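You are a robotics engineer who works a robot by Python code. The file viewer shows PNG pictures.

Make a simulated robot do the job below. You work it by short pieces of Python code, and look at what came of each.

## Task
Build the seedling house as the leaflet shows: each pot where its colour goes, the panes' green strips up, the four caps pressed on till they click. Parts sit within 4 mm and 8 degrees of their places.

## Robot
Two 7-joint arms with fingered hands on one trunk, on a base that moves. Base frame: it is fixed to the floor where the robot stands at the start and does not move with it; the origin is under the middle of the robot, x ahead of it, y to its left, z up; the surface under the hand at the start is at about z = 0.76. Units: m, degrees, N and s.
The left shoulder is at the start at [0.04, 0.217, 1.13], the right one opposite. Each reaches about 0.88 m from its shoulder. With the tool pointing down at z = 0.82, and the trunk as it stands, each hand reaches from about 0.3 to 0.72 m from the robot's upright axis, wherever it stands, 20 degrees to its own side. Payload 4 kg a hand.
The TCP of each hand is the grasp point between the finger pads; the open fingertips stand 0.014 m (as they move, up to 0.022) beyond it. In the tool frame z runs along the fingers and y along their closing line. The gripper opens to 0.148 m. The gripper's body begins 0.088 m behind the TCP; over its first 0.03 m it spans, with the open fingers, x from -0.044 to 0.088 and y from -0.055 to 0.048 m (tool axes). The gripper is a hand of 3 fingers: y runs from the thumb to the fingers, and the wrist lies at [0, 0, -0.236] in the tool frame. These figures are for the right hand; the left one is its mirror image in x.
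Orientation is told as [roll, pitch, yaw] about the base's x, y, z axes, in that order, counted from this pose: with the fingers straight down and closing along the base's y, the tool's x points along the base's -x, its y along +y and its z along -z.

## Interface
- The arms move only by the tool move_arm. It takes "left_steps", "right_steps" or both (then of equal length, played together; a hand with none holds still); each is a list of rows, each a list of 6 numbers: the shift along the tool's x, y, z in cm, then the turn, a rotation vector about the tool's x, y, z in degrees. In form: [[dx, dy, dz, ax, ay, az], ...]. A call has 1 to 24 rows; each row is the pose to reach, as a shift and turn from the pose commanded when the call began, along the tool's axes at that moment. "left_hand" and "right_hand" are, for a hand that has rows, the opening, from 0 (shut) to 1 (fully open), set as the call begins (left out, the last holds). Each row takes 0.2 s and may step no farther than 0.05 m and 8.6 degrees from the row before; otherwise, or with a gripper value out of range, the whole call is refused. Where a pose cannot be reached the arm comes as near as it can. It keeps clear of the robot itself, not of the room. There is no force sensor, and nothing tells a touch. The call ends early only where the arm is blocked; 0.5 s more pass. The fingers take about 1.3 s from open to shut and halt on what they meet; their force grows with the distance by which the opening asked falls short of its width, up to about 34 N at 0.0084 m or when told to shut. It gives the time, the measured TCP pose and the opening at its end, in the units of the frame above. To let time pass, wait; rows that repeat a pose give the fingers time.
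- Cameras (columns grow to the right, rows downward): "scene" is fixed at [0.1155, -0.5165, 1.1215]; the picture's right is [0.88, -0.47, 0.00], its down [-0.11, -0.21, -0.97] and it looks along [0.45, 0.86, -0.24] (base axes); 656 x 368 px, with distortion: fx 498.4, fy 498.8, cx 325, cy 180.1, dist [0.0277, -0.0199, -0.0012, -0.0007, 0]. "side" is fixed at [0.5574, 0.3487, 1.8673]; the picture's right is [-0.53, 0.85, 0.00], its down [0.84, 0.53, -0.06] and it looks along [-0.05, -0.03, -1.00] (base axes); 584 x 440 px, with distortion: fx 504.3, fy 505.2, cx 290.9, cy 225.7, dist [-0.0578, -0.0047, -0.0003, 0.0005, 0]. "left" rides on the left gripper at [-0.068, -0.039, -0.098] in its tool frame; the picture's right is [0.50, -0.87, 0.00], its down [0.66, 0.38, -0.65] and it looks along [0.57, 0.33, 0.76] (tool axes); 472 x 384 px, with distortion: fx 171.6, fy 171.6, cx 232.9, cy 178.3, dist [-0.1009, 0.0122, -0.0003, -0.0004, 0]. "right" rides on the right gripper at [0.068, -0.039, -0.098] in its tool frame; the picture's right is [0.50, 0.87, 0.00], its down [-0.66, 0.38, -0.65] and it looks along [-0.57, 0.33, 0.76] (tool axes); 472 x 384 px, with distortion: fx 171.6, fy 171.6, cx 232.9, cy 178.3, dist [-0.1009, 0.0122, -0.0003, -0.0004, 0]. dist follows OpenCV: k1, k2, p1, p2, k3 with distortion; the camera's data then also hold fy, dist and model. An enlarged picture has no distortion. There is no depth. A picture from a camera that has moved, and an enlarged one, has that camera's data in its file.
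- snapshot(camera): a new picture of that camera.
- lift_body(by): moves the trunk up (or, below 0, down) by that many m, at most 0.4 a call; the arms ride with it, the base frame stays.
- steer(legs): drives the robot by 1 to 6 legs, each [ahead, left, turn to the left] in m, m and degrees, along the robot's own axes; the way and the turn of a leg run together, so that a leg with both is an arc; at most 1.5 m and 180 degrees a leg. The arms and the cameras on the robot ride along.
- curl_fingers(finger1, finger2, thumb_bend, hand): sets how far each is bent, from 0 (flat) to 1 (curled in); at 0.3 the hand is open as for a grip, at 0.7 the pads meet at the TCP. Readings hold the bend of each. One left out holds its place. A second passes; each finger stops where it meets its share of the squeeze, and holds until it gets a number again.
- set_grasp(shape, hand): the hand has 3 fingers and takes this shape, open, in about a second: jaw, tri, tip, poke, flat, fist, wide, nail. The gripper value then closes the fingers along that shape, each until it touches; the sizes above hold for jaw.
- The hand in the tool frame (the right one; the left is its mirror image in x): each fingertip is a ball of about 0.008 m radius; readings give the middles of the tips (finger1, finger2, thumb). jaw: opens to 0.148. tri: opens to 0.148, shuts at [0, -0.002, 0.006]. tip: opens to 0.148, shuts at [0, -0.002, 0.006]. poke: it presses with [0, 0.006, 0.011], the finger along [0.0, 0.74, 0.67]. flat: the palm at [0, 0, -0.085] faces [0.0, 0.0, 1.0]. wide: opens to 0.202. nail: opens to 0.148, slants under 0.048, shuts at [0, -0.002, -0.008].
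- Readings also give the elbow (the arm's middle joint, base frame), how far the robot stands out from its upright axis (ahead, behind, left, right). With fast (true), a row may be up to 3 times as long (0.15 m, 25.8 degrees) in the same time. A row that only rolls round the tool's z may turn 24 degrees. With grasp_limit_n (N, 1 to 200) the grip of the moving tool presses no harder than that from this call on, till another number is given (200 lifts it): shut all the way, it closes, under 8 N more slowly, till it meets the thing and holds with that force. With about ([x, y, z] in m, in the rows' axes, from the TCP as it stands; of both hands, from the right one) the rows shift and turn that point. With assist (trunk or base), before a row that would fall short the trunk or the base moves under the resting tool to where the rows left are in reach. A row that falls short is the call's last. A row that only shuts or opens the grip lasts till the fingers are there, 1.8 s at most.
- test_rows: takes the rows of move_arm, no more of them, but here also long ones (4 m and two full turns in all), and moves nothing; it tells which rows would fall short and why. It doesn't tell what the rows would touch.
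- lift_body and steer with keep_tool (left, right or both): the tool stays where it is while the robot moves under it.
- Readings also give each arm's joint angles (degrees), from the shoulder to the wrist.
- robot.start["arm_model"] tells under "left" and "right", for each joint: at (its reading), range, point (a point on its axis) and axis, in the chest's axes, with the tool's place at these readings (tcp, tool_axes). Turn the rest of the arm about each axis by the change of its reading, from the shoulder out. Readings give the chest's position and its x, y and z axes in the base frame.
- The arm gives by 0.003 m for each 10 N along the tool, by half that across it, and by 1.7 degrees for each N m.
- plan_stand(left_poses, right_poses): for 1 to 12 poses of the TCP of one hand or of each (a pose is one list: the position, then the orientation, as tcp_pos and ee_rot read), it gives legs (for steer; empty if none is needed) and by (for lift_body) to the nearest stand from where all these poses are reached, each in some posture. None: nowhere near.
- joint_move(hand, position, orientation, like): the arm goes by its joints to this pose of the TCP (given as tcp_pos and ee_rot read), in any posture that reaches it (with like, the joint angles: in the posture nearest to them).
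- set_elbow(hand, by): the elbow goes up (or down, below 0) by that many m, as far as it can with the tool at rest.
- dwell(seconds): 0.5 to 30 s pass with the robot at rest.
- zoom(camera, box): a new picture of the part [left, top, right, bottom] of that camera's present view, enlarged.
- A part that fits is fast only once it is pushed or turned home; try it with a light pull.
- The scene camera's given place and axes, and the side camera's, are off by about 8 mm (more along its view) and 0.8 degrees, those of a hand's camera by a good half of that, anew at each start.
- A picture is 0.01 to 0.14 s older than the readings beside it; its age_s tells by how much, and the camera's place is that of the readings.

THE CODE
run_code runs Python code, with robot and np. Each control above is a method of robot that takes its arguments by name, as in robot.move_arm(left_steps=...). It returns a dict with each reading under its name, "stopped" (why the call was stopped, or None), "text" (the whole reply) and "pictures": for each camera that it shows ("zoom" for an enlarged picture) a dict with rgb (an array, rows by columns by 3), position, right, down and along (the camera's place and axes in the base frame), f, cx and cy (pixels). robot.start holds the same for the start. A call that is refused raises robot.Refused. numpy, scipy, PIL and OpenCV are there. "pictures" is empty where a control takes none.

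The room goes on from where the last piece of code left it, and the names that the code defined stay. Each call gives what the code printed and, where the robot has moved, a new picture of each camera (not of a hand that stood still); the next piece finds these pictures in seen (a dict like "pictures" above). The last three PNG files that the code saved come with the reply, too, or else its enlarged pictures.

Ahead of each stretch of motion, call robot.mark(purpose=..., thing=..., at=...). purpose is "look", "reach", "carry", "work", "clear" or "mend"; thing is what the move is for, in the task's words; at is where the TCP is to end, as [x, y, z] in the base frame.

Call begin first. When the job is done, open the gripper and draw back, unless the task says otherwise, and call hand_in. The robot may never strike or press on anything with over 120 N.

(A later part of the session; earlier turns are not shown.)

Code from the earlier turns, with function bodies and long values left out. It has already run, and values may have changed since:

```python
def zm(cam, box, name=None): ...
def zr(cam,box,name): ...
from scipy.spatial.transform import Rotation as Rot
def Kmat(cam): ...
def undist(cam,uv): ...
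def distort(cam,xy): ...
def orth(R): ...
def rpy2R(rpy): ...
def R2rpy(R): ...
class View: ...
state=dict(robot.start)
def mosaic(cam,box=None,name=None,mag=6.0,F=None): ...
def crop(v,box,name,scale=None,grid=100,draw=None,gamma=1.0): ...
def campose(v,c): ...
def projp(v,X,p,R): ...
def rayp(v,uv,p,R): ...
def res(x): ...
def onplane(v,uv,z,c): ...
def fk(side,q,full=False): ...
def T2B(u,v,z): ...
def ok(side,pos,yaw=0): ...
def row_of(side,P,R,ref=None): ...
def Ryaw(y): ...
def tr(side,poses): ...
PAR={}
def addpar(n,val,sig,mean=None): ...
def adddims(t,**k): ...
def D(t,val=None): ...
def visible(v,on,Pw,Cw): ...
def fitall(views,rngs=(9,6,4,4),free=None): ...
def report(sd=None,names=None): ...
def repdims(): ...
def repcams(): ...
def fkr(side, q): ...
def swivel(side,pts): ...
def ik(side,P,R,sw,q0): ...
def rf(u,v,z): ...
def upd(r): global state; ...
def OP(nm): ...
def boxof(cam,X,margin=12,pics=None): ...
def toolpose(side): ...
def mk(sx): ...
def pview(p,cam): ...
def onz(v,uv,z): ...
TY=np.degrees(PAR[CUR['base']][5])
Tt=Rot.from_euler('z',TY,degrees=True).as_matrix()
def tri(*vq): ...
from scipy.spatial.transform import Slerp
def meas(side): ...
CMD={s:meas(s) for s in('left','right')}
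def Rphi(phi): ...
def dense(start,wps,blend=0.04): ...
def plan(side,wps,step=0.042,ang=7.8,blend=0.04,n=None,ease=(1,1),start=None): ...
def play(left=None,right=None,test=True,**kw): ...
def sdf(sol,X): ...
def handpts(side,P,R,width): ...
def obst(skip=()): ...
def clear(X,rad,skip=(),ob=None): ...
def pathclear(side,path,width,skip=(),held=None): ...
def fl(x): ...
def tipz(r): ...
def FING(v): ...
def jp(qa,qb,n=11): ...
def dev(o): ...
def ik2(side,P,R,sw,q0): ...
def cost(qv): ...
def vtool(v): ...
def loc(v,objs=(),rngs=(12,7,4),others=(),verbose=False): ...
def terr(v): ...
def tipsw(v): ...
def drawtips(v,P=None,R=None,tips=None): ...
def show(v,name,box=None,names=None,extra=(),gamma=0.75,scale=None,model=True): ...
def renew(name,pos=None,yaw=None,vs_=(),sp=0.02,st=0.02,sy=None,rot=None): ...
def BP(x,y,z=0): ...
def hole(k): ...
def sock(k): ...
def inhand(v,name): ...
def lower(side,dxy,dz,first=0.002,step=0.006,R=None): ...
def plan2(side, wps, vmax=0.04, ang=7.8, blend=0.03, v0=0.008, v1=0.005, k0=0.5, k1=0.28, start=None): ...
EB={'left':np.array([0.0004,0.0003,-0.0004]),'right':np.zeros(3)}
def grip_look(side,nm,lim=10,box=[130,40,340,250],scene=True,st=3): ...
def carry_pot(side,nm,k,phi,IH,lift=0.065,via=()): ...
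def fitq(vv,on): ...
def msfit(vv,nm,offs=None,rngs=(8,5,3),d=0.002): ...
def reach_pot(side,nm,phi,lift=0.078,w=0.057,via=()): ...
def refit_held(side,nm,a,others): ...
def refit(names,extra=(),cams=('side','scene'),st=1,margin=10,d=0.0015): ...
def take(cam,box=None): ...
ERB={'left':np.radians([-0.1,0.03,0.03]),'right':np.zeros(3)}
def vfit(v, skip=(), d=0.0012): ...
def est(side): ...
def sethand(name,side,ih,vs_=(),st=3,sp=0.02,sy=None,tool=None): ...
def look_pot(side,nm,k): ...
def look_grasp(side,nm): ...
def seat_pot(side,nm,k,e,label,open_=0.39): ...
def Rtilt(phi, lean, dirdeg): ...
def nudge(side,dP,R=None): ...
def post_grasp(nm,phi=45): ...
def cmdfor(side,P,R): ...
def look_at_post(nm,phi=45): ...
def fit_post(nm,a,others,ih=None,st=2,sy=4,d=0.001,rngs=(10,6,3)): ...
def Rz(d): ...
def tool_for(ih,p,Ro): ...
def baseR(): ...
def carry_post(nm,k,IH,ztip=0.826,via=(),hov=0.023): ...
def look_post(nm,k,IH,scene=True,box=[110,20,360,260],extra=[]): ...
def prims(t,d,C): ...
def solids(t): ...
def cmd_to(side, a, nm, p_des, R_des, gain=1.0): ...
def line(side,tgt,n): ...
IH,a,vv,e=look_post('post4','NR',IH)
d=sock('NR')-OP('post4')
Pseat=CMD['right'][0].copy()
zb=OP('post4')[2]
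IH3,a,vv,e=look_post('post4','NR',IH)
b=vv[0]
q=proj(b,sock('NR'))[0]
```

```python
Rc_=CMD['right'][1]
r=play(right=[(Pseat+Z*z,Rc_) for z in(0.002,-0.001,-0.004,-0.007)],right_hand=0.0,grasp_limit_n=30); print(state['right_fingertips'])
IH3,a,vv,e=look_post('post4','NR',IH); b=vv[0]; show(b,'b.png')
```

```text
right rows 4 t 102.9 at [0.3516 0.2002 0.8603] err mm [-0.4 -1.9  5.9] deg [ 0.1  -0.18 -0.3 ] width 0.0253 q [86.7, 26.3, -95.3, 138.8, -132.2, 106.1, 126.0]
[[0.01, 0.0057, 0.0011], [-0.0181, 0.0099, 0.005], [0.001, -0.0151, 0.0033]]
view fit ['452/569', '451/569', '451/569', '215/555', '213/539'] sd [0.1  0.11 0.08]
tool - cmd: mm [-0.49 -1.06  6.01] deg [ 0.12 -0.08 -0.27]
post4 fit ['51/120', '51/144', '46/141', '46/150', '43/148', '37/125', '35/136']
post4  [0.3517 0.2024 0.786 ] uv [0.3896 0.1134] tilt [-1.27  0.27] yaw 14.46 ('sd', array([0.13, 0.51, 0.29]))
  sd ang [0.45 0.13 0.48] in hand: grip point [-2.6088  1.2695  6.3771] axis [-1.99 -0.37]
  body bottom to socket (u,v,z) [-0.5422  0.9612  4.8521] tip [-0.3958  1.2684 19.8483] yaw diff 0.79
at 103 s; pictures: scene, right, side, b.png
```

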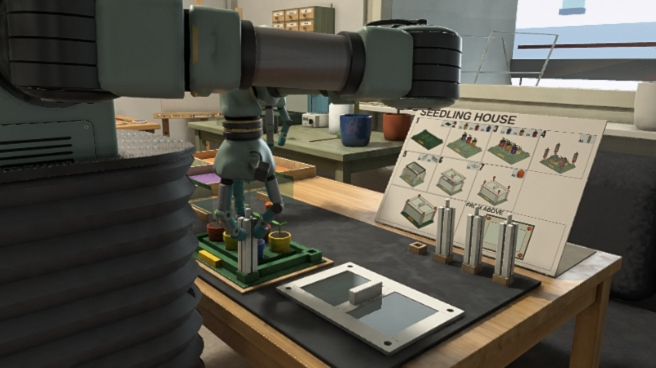

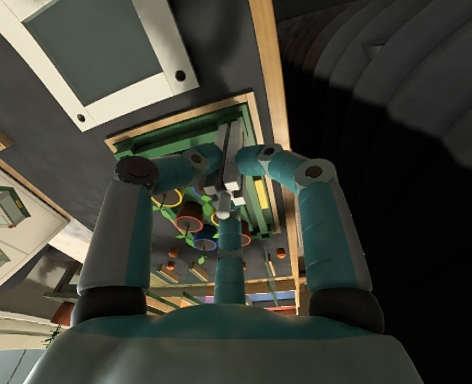

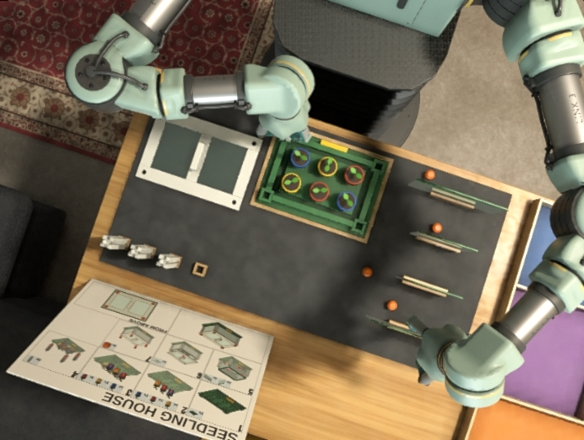

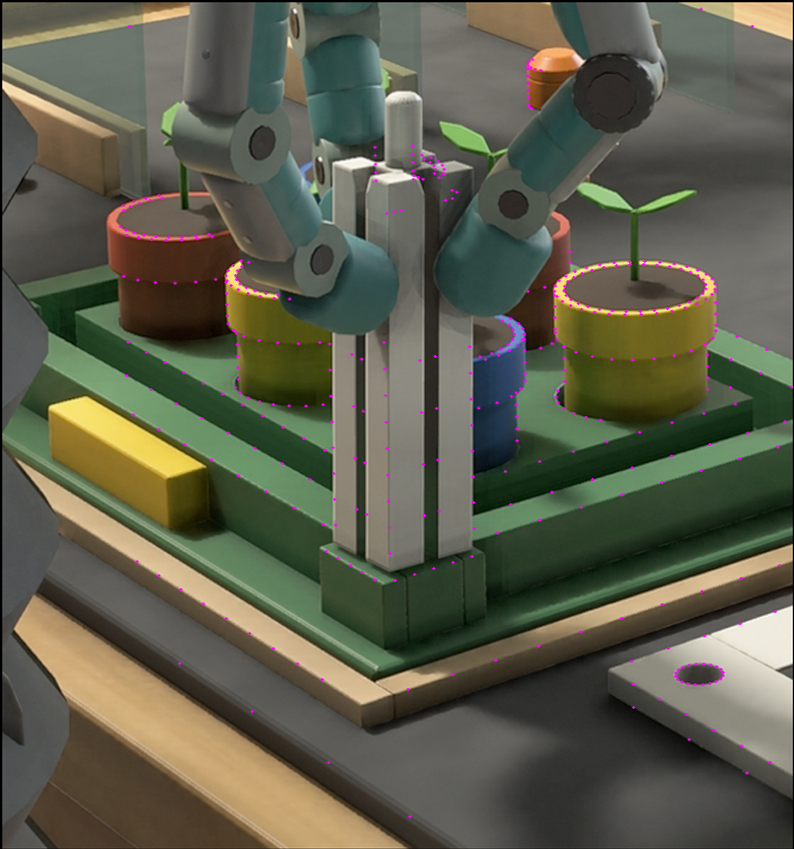

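```python
renew('post4',sock('NR')+Z*0.0003,TY,vs_=[a,b],st=4,sy=5,sp=0.001)
offs=[(0,0,0,np.radians(x),np.radians(y)) for x in(-2,0,2) for y in(0,1.5,3)]
sd=msfit([a,b],'post4',offs=offs,rngs=(12,7,4,3)); report(sd,['post4']); print(Tt.T@(sock('NR')-OP('post4'))*1000)
show(a,'a.png',box=[450,400,1150,1250]); show(b,'b.png')
```

```text
post4 fit ['142/160', '142/160', '124/163', '114/166', '93/145', '88/154', '73/144', '70/164', '56/146']
post4  [0.3513 0.2034 0.7917] uv [0.3895 0.1145] tilt [-1.98  2.37] yaw 15.06 ('sd', array([0.07, 0.17, 0.11]))
[-0.4258 -0.1255 -0.8415]
at 103 s; pictures: a.png, b.png
```

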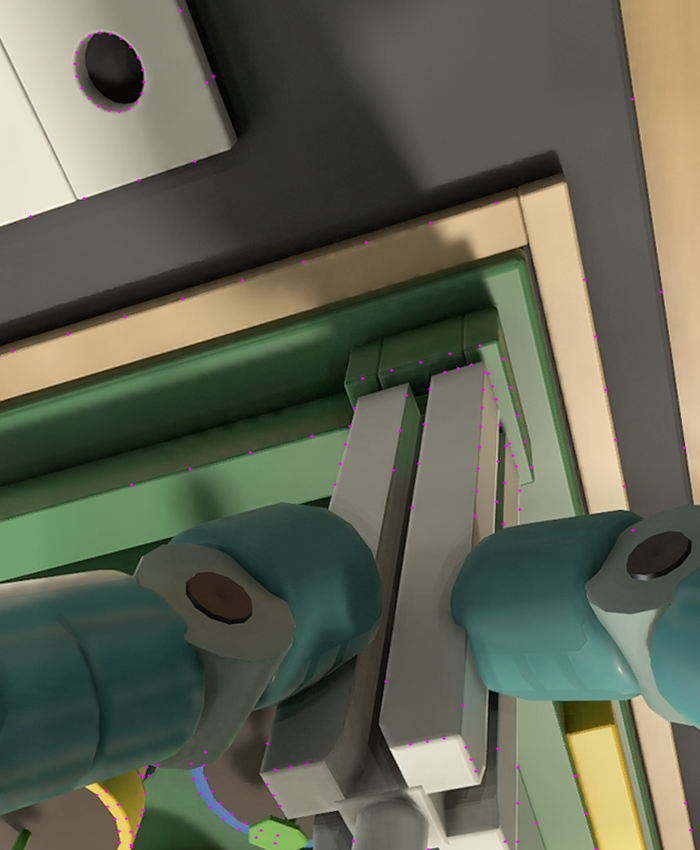

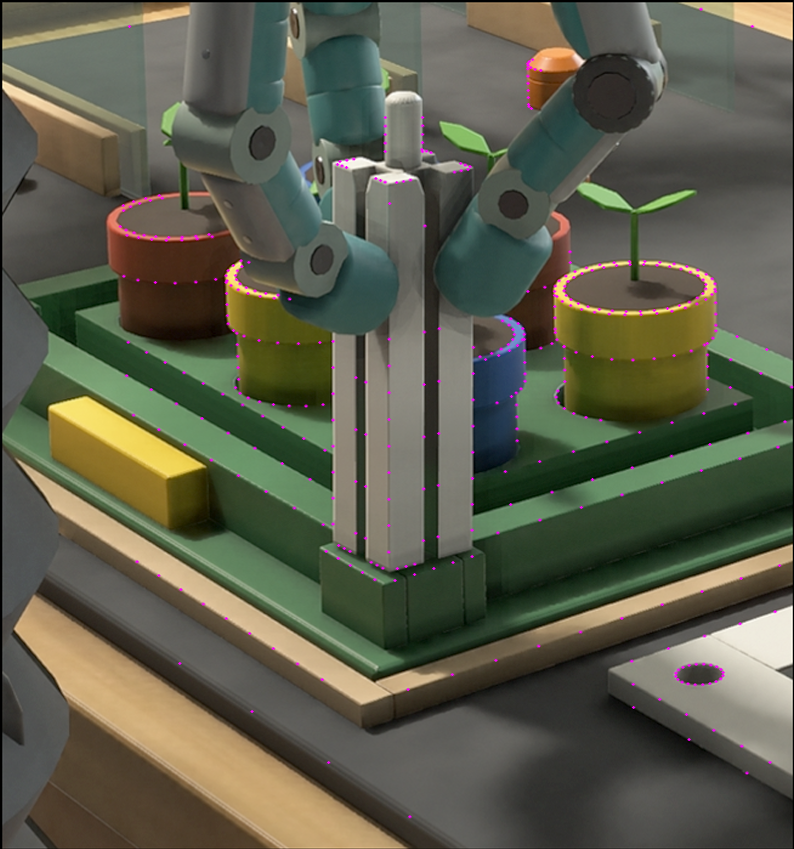

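```python
r=play(right=[(Pseat-Z*0.003,Rc_),(Pseat+Z*0.0005,Rc_)],right_hand=0.0,grasp_limit_n=10); print(state['right_fingertips'])
robot.mark(purpose='clear',thing='post',at=fl(CMD['right'][0]))
r=play(right=[CMD['right']],right_hand=0.32)
def check_post(nm,k,scene=True):
    a=take('right',[110,20,360,260]); vv=[take('scene',boxof('scene',[sock(k)-Z*0.02,sock(k)+Z*0.11],16))] if scene else []
    vfit(a,[nm]); terr(a); renew(nm,sock(k)+Z*0.0003,TY,vs_=[a]+vv,st=3,sy=4,sp=0.001)
    sd=msfit([a]+vv,nm,offs=[(0,0,0,np.radians(x),np.radians(y)) for x,y in((0,0),(1.5,0),(-1.5,0),(0,1.5),(0,-1.5))],rngs=(10,6,3)); report(sd,[nm]); print('  to socket',Tt.T@(sock(k)-OP(nm))*1000); return a,vv
a,vv=check_post('post4','NR'); show(a,'a.png',box=[450,400,1150,1250]); show(vv[0],'b.png')
```

```text
right rows 2 t 103.9 at [0.3529 0.2006 0.8632] err mm [ 0.9 -1.5  1.3] deg [-0.02  0.07 -0.17] width 0.0237 q [86.9, 26.2, -95.0, 138.9, -131.7, 106.4, 125.8]
[[0.0105, 0.0074, 0.0026], [-0.0187, 0.0108, 0.0055], [0.0006, -0.0161, 0.0045]]
right rows 1 t 105.1 at [0.3526 0.2011 0.8626] err mm [ 0.6 -0.9  0.8] deg [ 0.01  0.1  -0.01] width 0.0468 q [86.9, 26.2, -95.1, 138.9, -131.7, 106.4, 125.7]
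view fit ['533/661', '533/661', '532/661', '332/664', '300/675'] sd [0.09 0.1  0.08]
tool - cmd: mm [ 0.2  -0.95 -0.21] deg [-0.06  0.1  -0.02]
post4 fit ['175/194', '175/194', '175/194', '131/195', '99/218']
post4  [0.3513 0.2035 0.7913] uv [0.3895 0.1146] tilt [-0.08 -0.01] yaw 13.88 ('sd', array([0.07, 0.29, 0.12]))
  to socket [-0.4545 -0.2225 -0.3705]
at 105 s; pictures: scene, right, side, a.png, b.png
```

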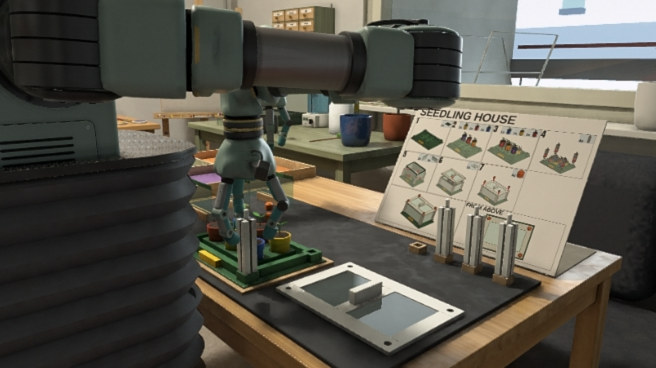

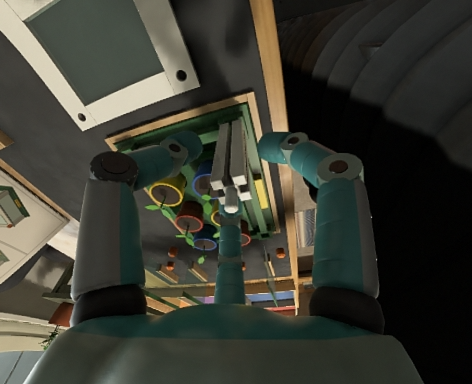

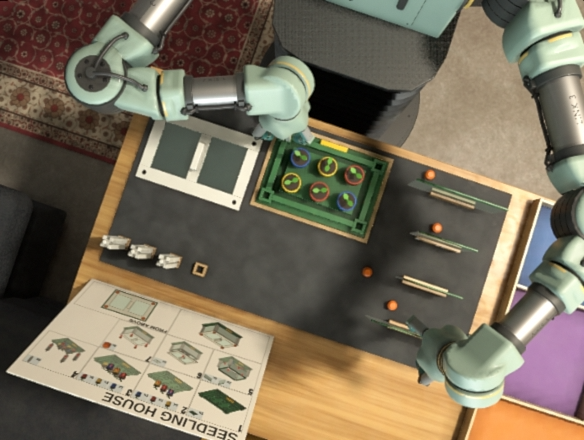

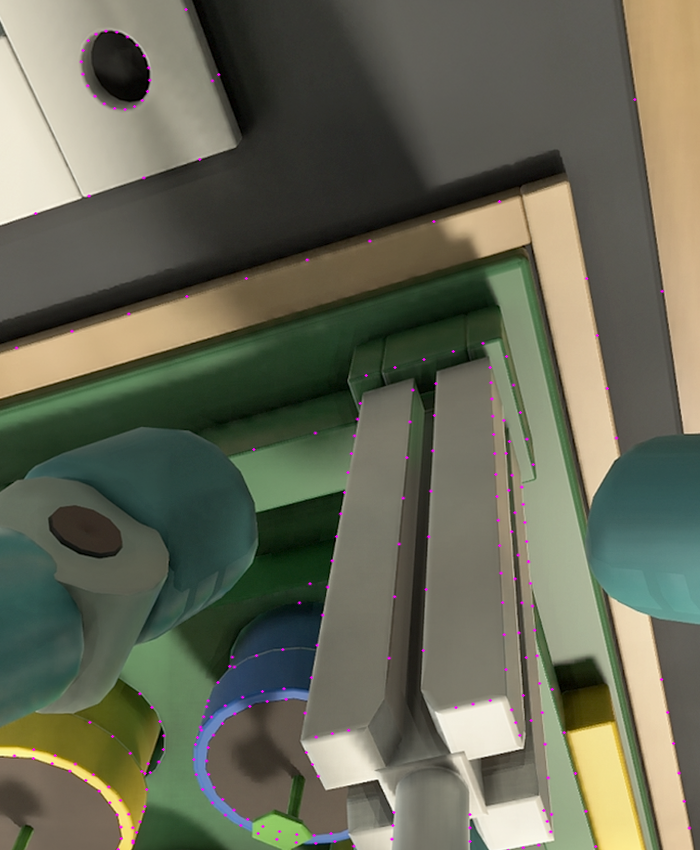

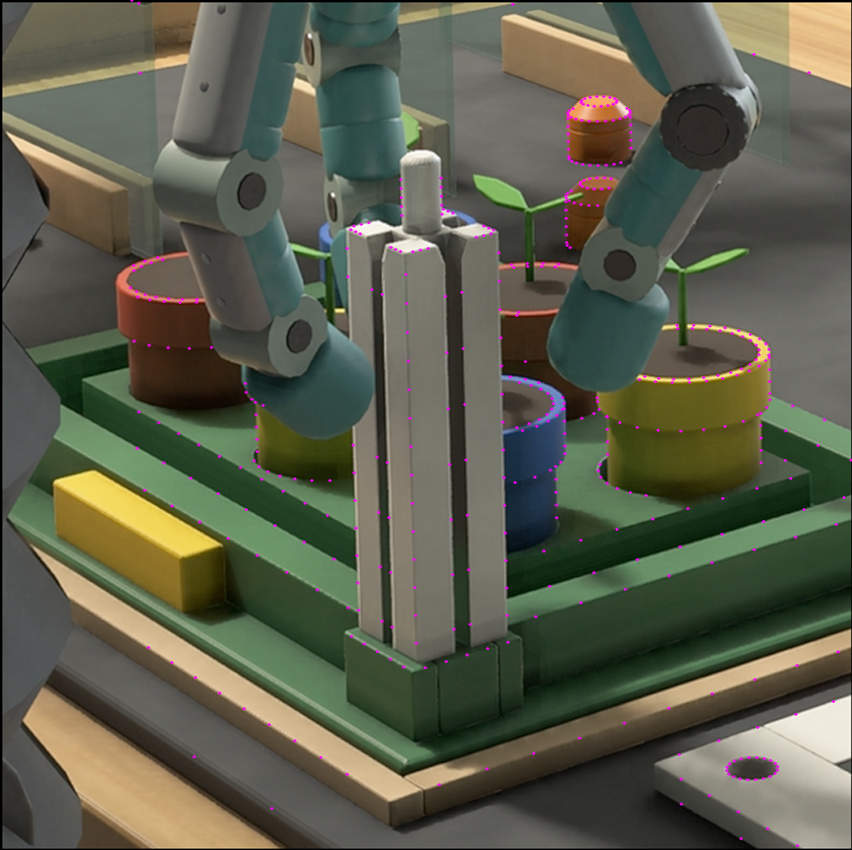

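```python
PD=0.0026
def reach_post(nm):
    EB['right']=np.array([0.0018,-0.0004,0.0]); ERB['right']=np.radians([-0.12,0.14,-0.2])
    tg,Rg=cmdfor('right',*post_grasp(nm)); P0,Rc_=CMD['right']
    path=plan2('right',[(np.r_[P0[:2],0.935],Rc_),(np.r_[tg[:2],0.925],Rg),(tg,Rg)],blend=0.02,k1=0.26,vmax=0.045)
    print(len(path),pathclear('right',path[:8],0.047),pathclear('right',path[8:],0.047),pathclear('right',path[8:],0.047,[nm]))
    robot.mark(purpose='reach',thing='post',at=fl(tg))
    r=play(right=path); return look_at_post(nm)
a,d=reach_post('post3'); show(a,'a.png',extra=drawtips(a))
```

```text
18 (0.0064, 'post4') (0.0058, 'post3') (0.0153, 'post2')
right rows 18 t 109.3 at [0.7131 0.1376 0.8564] err mm [ 3.3 -2.3  0.3] deg [-0.06  0.17 -0.12] width 0.0474 q [90.2, 24.8, -100.1, 55.3, -113.2, 97.4, 45.3]
view fit ['167/206', '132/201', '102/198', '101/202', '65/201'] sd [0.09 0.13 0.12]
tool - cmd: mm [ 2.76 -2.16 -0.35] deg [-0.1   0.19 -0.16]
to grasp mm [-0.9573  1.7598  0.3517] fit (np.float64(102.98792887637185), 117) reading err [ 0.5081 -0.1085  0.6468]
at 109 s; pictures: scene, right, side, a.png
```

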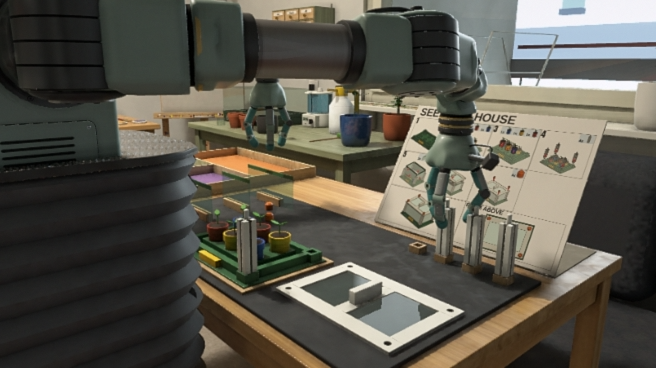

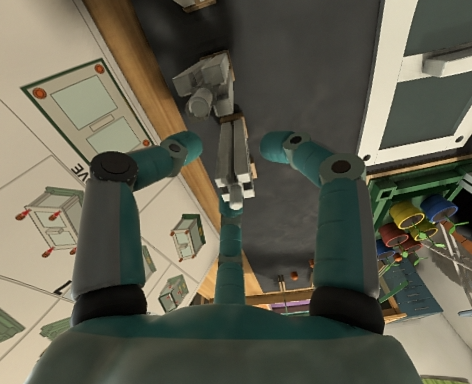

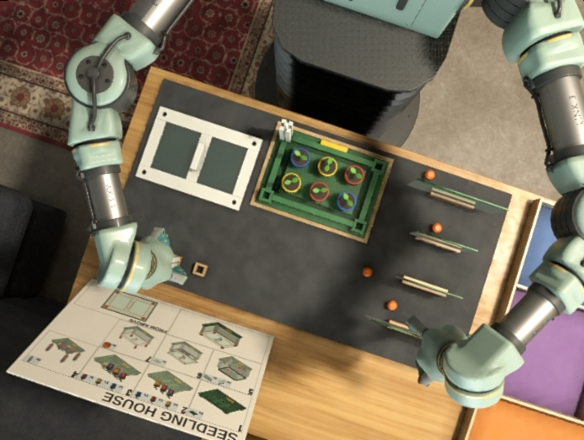

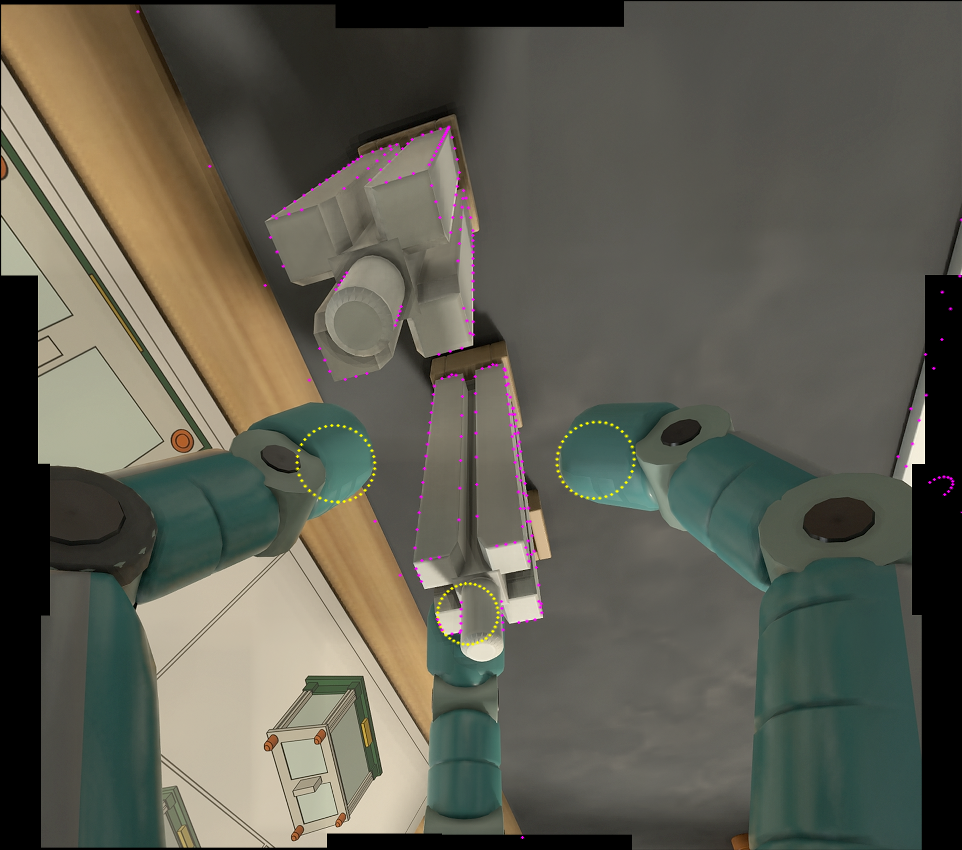

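```python
def grip_post(nm,d):
    if np.hypot(*d[:2])>0.0012: nudge('right',d*[0.75,0.75,1])
    r=play(right=[CMD['right']],right_hand=0.0,grasp_limit_n=12); print(state['right_fingertips'])
    a=take('right',[110,30,360,260]); b=take('scene',boxof('scene',[OP(nm)-Z*0.02,OP(nm)+Z*0.11],16)); vfit(a,[nm]); terr(a)
    return fit_post(nm,a,[b]),a,b
IH,a,b=grip_post('post3',d)
EB['right']=np.array([0.0004,0.0002,-0.0003]); ERB['right']=np.radians([-0.1,0.1,-0.1])
path,tg=carry_post('post3','NL',IH,ztip=0.868,hov=0.021)
print([(Tt.T@p[0]).round(3) for p in path])
print(robot.test_rows(right_steps=[row_of('right',*p) for p in path])['text'])
show(b,'b.png',scale=1)
```

```text
right rows 1 t 110.0 at [0.7118 0.1391 0.8552] err mm [ 2.7 -2.1 -1.2] deg [-0.07  0.19 -0.04] width 0.0474 q [90.1, 24.8, -100.1, 55.8, -113.3, 97.4, 45.7]
right rows 1 t 112.5 at [0.7114 0.1391 0.8557] err mm [ 2.2 -2.  -0.7] deg [-0.08  0.14 -0.04] width 0.0216 q [90.2, 24.9, -100.0, 56.1, -113.3, 97.4, 45.9]
[[0.0172, 0.0096, 0.0065], [-0.0163, 0.0088, 0.0056], [-0.0004, -0.0179, 0.0055]]
view fit ['69/106', '69/106', '43/100', '42/99', '38/99'] sd [0.13 0.16 0.19]
tool - cmd: mm [ 1.68 -1.76 -0.76] deg [-0.11  0.17 -0.17]
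post3 fit ['140/184', '137/184', '135/184', '132/185', '119/183', '115/183', '80/185']
post3  [0.7092 0.1408 0.7832] uv [ 0.7224 -0.031 ] tilt [ 0.33 -0.84] yaw 9.33 ('sd', array([0.07, 0.11, 0.12]))
  sd ang [0.11 0.06 0.27] in hand: grip point [0.451  2.7607 4.4329] axis [0.73 0.58]
rows 22 post clear (0.0196, 'red2') hand clear (0.0173, 'post2')
[array([ 0.722, -0.031,  0.863]), array([ 0.722, -0.031,  0.872]), array([ 0.722, -0.031,  0.885]), array([ 0.722, -0.031,  0.906]), array([ 0.722, -0.031,  0.936]), array([ 0.703, -0.01 ,  0.956]), array([0.674, 0.021, 0.956]), array([0.646, 0.051, 0.956]), array([0.617, 0.082, 0.956]), array([0.588, 0.112, 0.956]), array([0.559, 0.143, 0.956]), array([0.531, 0.173, 0.956]), array([0.502, 0.204, 0.956]), array([0.473, 0.234, 0.956]), array([0.444, 0.265, 0.956]), array([0.416, 0.295, 0.956]), array([0.393, 0.32 , 0.951]), array([0.39 , 0.323, 0.928]), array([0.39 , 0.323, 0.911]), array([0.39 , 0.323, 0.899]), array([0.39 , 0.323, 0.891]), array([0.39 , 0.323, 0.885])]
every row is in reach
right fingertips at the last pose, as now bent (base frame): [[0.287, 0.395, 0.88], [0.303, 0.424, 0.88], [0.32, 0.398, 0.88]]
at 112 s; pictures: scene, right, side, b.png
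```

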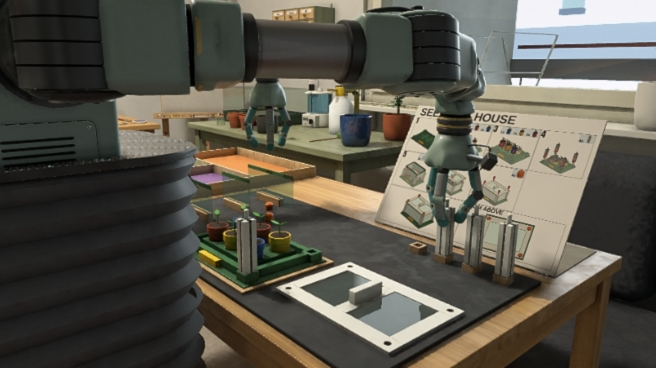

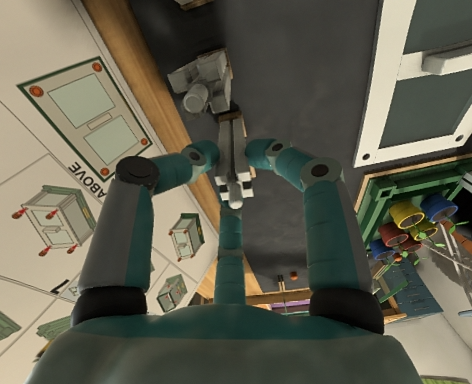

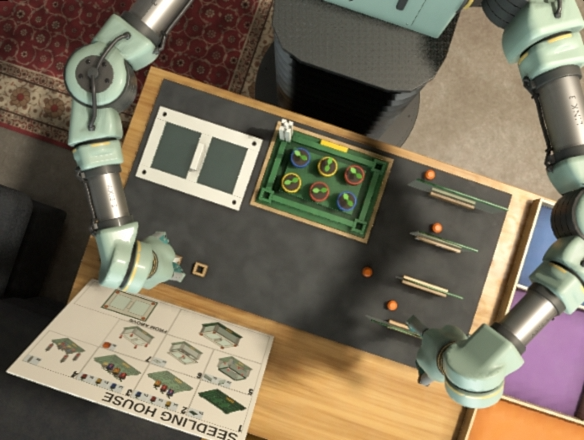

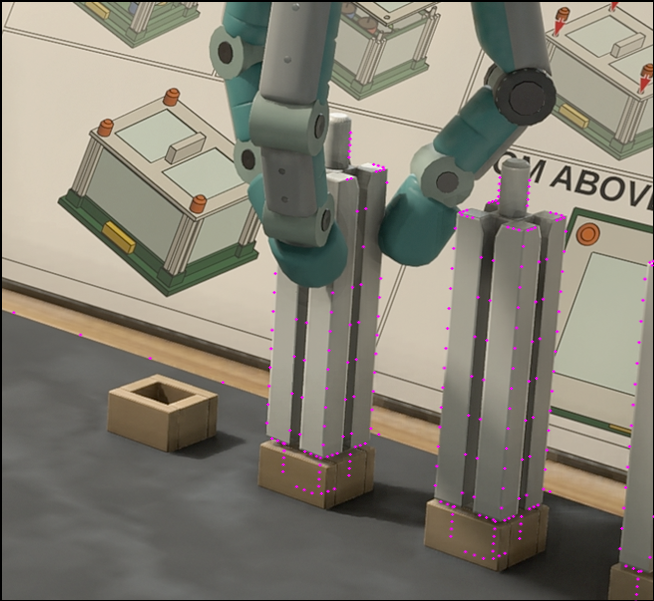

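```python
robot.mark(purpose='carry',thing='post',at=fl(tg-Z*0.021))
r=play(right=path); print(state['right_fingertips'])
al=take('left',boxof('left',[sock('NL')-Z*0.02,sock('NL')+Z*0.12,sock('FL'),sock('FR'),sock('NR')+Z*0.1],25))
IH,a,vv,e=look_post('post3','NL',IH,scene=False); show(a,'a.png',box=[450,400,1150,1250]); show(al,'b.png')
```

```text
right rows 22 t 117.5 at [0.3031 0.4063 0.885 ] err mm [0.7 0.3 0.4] deg [ 0.01 -0.13  0.15] width 0.0221 q [90.8, -7.7, -92.3, 108.5, -124.0, 105.0, 123.7]
[[0.0172, 0.009, 0.0053], [-0.0147, 0.0089, 0.0048], [-0.0004, -0.0179, 0.0055]]
view fit ['464/585', '464/585', '464/585', '460/585', '250/568'] sd [0.13 0.12 0.06]
tool - cmd: mm [-0.32  0.42 -0.1 ] deg [-0.   -0.1   0.07]
post3 fit ['79/88', '79/88', '79/88', '78/88', '78/88', '78/88', '78/88']
post3  [0.3001 0.4076 0.812 ] uv [0.388 0.325] tilt [ 0.6  -0.21] yaw 14.15 ('sd', array([0.08, 0.19, 0.38]))
  sd ang [0.18 0.07 0.31] in hand: grip point [0.681  2.1626 4.4712] axis [ 0.41 -0.22]
  body bottom to socket (u,v,z) [  1.0501  -0.21   -21.1516] tip [ 0.9592 -0.3484 -6.1525] yaw diff 0.47
at 117 s; pictures: scene, right, side, a.png, b.png
```

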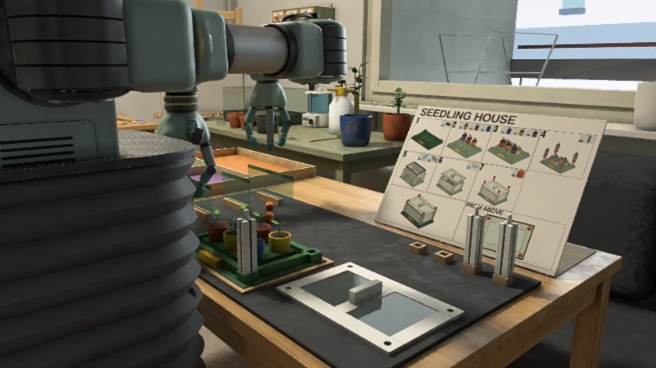

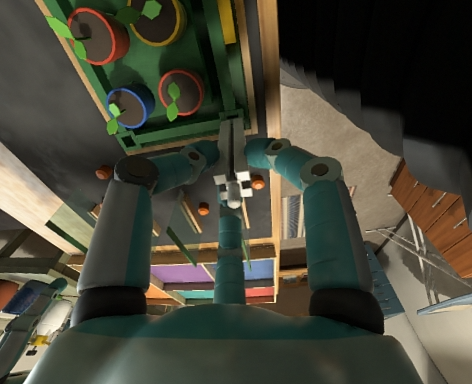

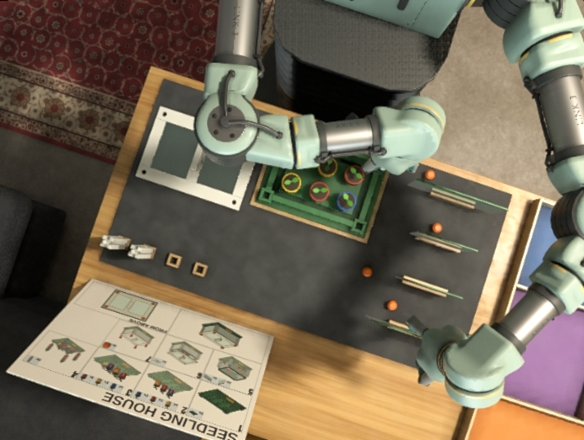

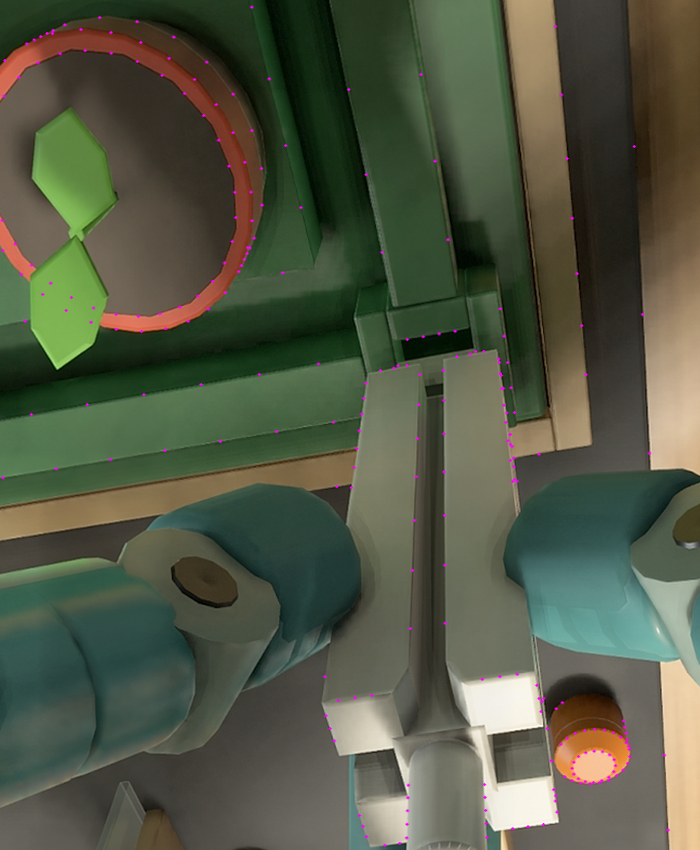

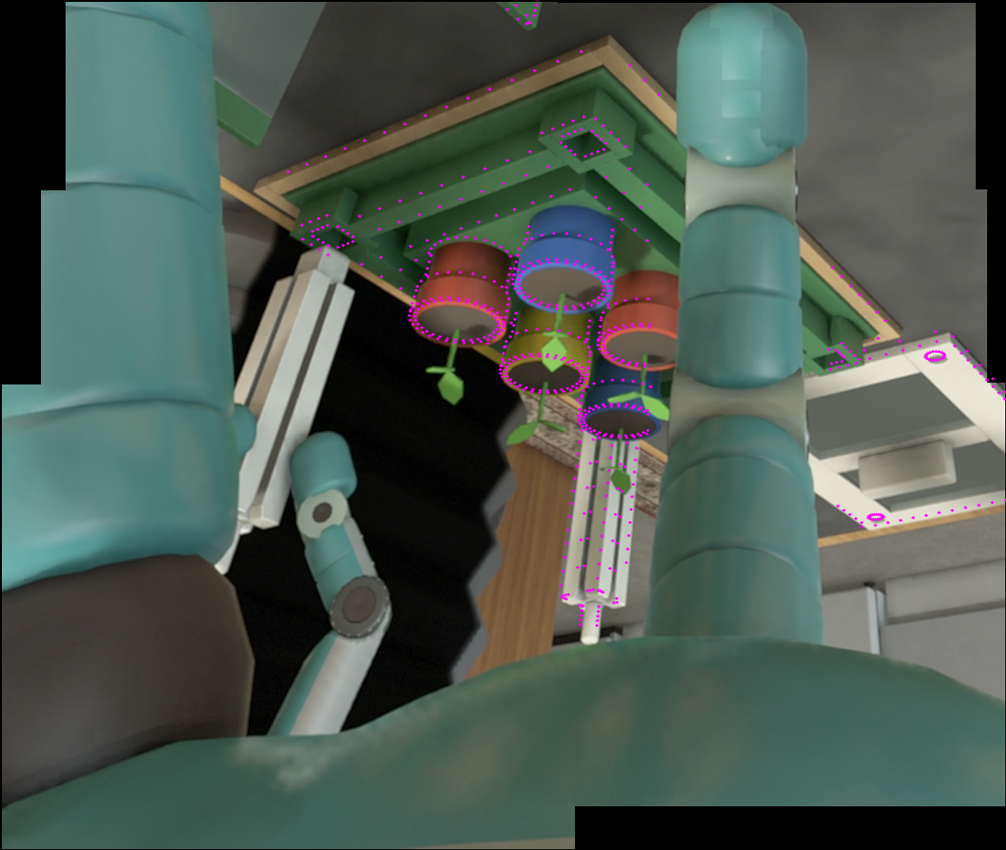

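```python
al.objs['post3']=CUR['post3']; vfit(al,['post3'],d=0.002)
IH=fit_post('post3',a,[al]); print(Tt.T@(sock('NL')-OP('post3'))*1000)
def insert_post(nm,k,a,IH,scene=True,over=0.0006):
    Pt,Rt=cmd_to('right',a,nm,sock(k),baseR()); P0=CMD['right'][0]; dz=P0[2]-Pt[2]+over
    r=play(right=lower('right',Pt-P0,dz,first=0.001,step=0.0045,R=Rt))
    IH2,a,vv,e=look_post(nm,k,IH,scene=scene); gap=OP(nm)[2]-sock(k)[2]
    assert gap<0.0018,'not seated'
    robot.mark(purpose='clear',thing='post',at=fl(CMD['right'][0]))
    r=play(right=[CMD['right']],right_hand=0.32)
    return check_post(nm,k,scene)
assert np.hypot(*(sock('NL')-OP('post3'))[:2])<0.002
a,vv=insert_post('post3','NL',a,IH,scene=False); show(a,'a.png',box=[450,400,1150,1250])
```

```text
view fit ['538/710', '538/709', '537/709', '232/701', '204/689'] sd [0.26 0.2  0.33]
post3 fit ['98/123', '98/123', '98/123', '98/123', '98/123', '97/123', '96/123']
post3  [0.3001 0.4074 0.8125] uv [0.388  0.3249] tilt [ 0.82 -0.17] yaw 14.14 ('sd', array([0.07, 0.12, 0.16]))
  sd ang [0.14 0.06 0.28] in hand: grip point [1.031  1.9511 3.9904] axis [ 0.59 -0.36]
[  1.1005  -0.0728 -21.6347]
right rows 6 t 119.1 at [0.3041 0.4065 0.8635] err mm [ 0.4 -0.7  1.2] deg [-0.25  0.35 -0.03] width 0.0222 q [88.7, -8.2, -94.5, 106.6, -124.8, 103.9, 123.4]
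view fit ['379/472', '379/472', '378/472', '378/472', '320/472'] sd [0.12 0.11 0.06]
tool - cmd: mm [ 0.29 -0.06  0.78] deg [-0.21  0.3  -0.09]
post3 fit ['67/75', '67/75', '67/75', '67/75', '67/75', '67/75', '66/75']
post3  [0.3013 0.407  0.791 ] uv [0.389  0.3242] tilt [-0.31  0.36] yaw 13.50 ('sd', array([0.11, 0.53, 0.38]))
  sd ang [0.37 0.08 0.34] in hand: grip point [0.8289 2.1058 4.1555] axis [ 0.52 -0.28]
  body bottom to socket (u,v,z) [ 0.0422  0.6071 -0.1272] tip [ 0.1538  0.6636 14.8723] yaw diff -0.17
right rows 1 t 120.3 at [0.3042 0.4064 0.8634] err mm [ 0.5 -0.9  1. ] deg [-0.27  0.31 -0.08] width 0.0461 q [88.6, -8.1, -94.6, 106.6, -124.9, 103.9, 123.5]
view fit ['366/458', '365/458', '365/458', '365/458', '359/459'] sd [0.13 0.11 0.06]
tool - cmd: mm [ 0.44 -0.14 -0.37] deg [-0.24  0.31 -0.1 ]
post3 fit ['96/103', '94/115', '92/103', '60/103', '33/76']
post3  [0.3014 0.4073 0.7911] uv [0.3892 0.3244] tilt [-0.09  0.02] yaw 13.05 ('sd', array([0.1 , 0.43, 0.32]))
  to socket [-0.1382  0.4135 -0.2176]
at 120 s; pictures: scene, right, side, a.png
```

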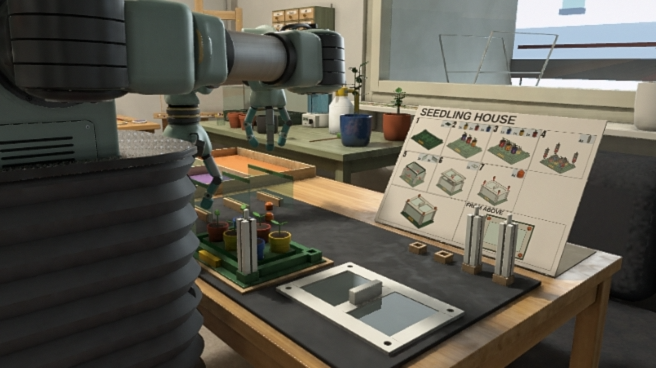

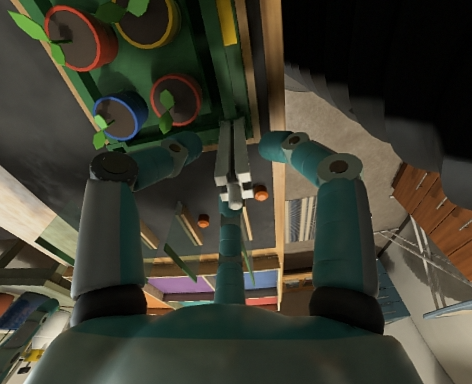

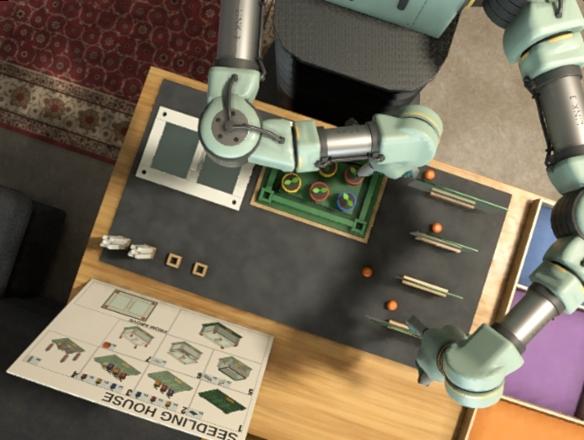

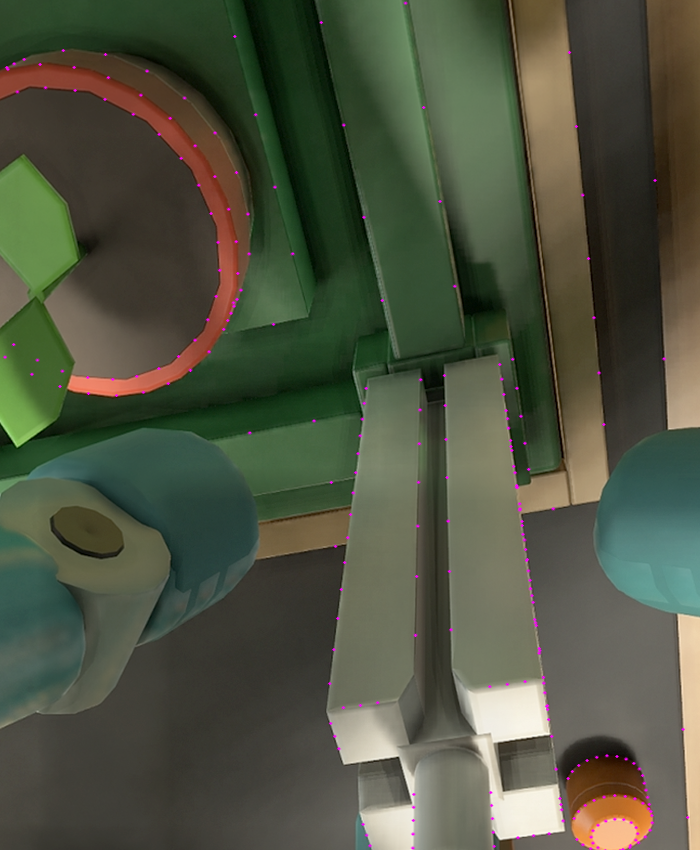

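```python
PD=0.0024
def reach_post(nm,eb=(0.0023,-0.0016,-0.0002)):
    EB['right']=np.array(eb); ERB['right']=np.radians([-0.1,0.17,-0.15])
    tg,Rg=cmdfor('right',*post_grasp(nm)); P0,Rc_=CMD['right']
    path=plan2('right',[(np.r_[P0[:2],0.935],Rc_),(np.r_[tg[:2],0.925],Rg),(tg,Rg)],blend=0.02,k1=0.26,vmax=0.047)
    print(len(path),pathclear('right',path[:8],0.047),pathclear('right',path[8:],0.047),pathclear('right',path[8:],0.047,[nm]))
    robot.mark(purpose='reach',thing='post',at=fl(tg))
    r=play(right=path); return look_at_post(nm)
a,d=reach_post('post2'); show(a,'a.png',extra=drawtips(a))
```

```text
21 (0.0054, 'post3') (0.0044, 'post2') (0.016, 'post1')
right rows 21 t 125.1 at [0.7243 0.0826 0.8575] err mm [ 1.  -0.2  1.4] deg [-0.28 -0.   -0.05] width 0.0464 q [91.1, 29.6, -102.5, 54.4, -110.9, 96.2, 39.8]
view fit ['159/190', '149/191', '132/192', '111/192', '73/190'] sd [0.09 0.13 0.12]
tool - cmd: mm [ 1.26 -0.08 -0.  ] deg [-0.29  0.07 -0.08]
to grasp mm [ 1.037  -1.5215 -0.1951] fit (np.float64(96.48147091525684), 116) reading err [-0.2658 -0.0919  1.3769]
at 125 s; pictures: scene, right, side, a.png
```

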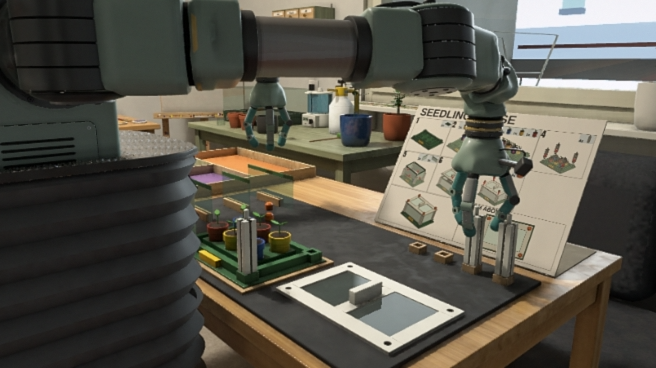

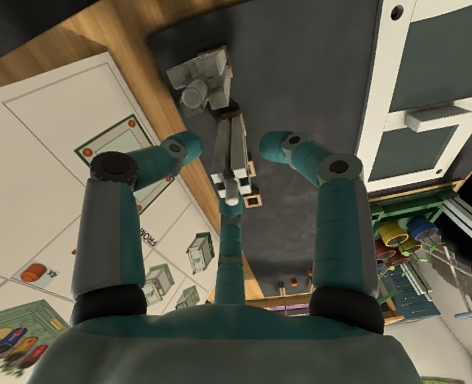

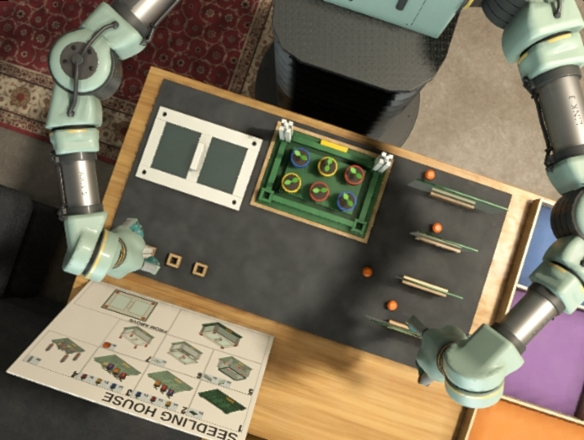

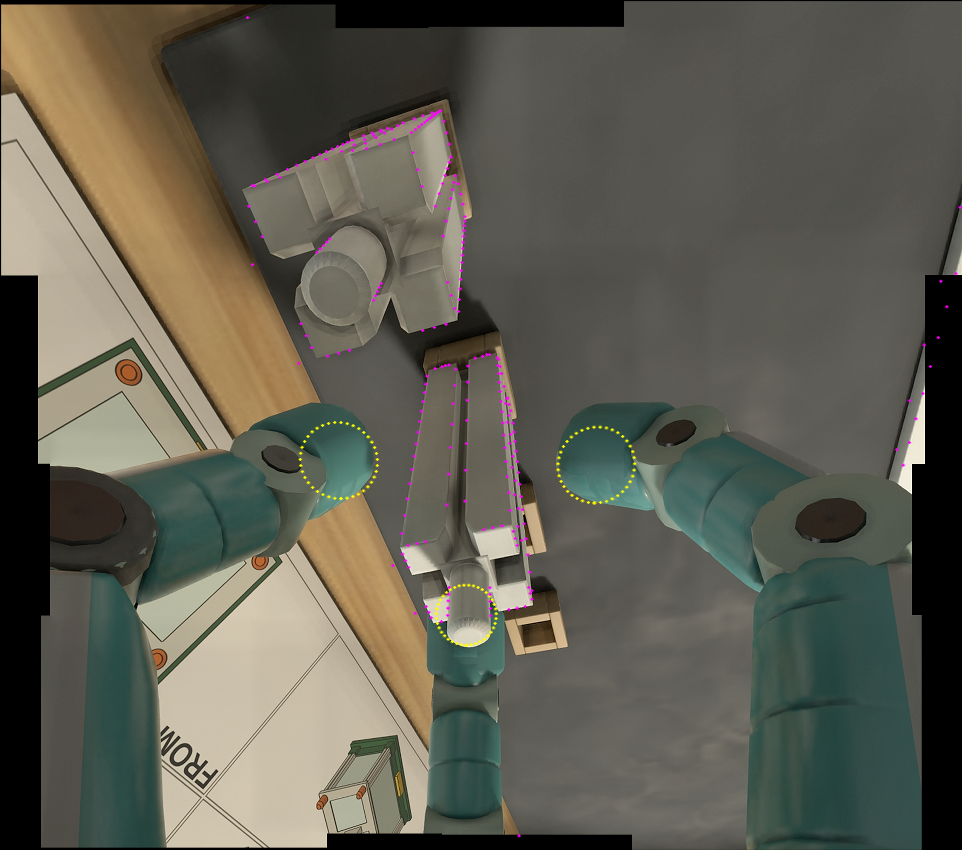

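```python
IH,a,b=grip_post('post2',d)
EB['right']=np.array([0.0003,0.0002,-0.0003]); ERB['right']=np.radians([-0.1,0.1,-0.05])
path,tg=carry_post('post2','FL',IH,ztip=0.822,hov=0.021)
robot.mark(purpose='carry',thing='post',at=fl(tg-Z*0.021))
r=play(right=path); print(state['right_fingertips'])
IH,a,vv,e=look_post('post2','FL',IH); show(a,'a.png',box=[450,400,1150,1250]); show(vv[0],'b.png')
```

```text
right rows 1 t 125.6 at [0.7258 0.0802 0.8573] err mm [ 1.7 -1.4  1.4] deg [-0.14 -0.01  0.05] width 0.0464 q [91.1, 29.7, -102.5, 54.3, -110.9, 96.1, 39.5]
right rows 1 t 127.4 at [0.725  0.0794 0.8552] err mm [ 0.9 -2.1 -0.7] deg [-0.2   0.02  0.  ] width 0.0231 q [91.0, 29.8, -102.5, 54.3, -110.9, 96.0, 39.6]
[[0.0136, 0.0084, 0.005], [-0.0165, 0.0108, 0.0052], [0.0002, -0.0171, 0.0049]]
view fit ['83/104', '59/109', '58/99', '47/100', '38/96'] sd [0.13 0.16 0.16]
tool - cmd: mm [ 0.92 -1.43 -1.01] deg [-0.22  0.05 -0.09]
post2 fit ['130/182', '107/184', '106/184', '105/184', '100/184', '95/183', '85/187']
post2  [0.7236 0.0823 0.7824] uv [ 0.7225 -0.0912] tilt [-0.46  0.95] yaw 18.07 ('sd', array([0.08, 0.1 , 0.12]))
  sd ang [0.11 0.07 0.27] in hand: grip point [-2.1451  1.6388  4.4817] axis [-0.84 -0.73]
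rows 20 post clear (0.0193, 'blue1') hand clear (0.0163, 'post1')
right rows 20 t 132.0 at [0.4354 0.4376 0.8856] err mm [0.9 0.3 0.9] deg [-0.12  0.05  0.29] width 0.0228 q [92.5, -5.6, -94.6, 82.9, -119.1, 102.1, 105.6]
[[0.0128, 0.0072, 0.0051], [-0.0175, 0.0096, 0.0049], [0.0002, -0.0171, 0.0049]]
view fit ['457/639', '456/639', '452/639', '423/637', '228/618'] sd [0.08 0.13 0.05]
tool - cmd: mm [ 0.33  1.4  -0.03] deg [-0.13  0.08  0.28]
post2 fit ['132/161', '126/160', '124/160', '95/162', '91/163', '71/164', '60/167']
post2  [0.4353 0.4407 0.812 ] uv [0.5272 0.3252] tilt [-0.66  0.74] yaw 16.60 ('sd', array([0.08, 0.19, 0.14]))
  sd ang [0.15 0.06 0.29] in hand: grip point [-3.0371  0.5746  4.6528] axis [-0.99 -0.33]
  body bottom to socket (u,v,z) [ -1.8762  -0.4242 -21.1034] tip [-1.6475 -0.3031 -6.1057] yaw diff 2.92
at 132 s; pictures: scene, right, side, a.png, b.png
```

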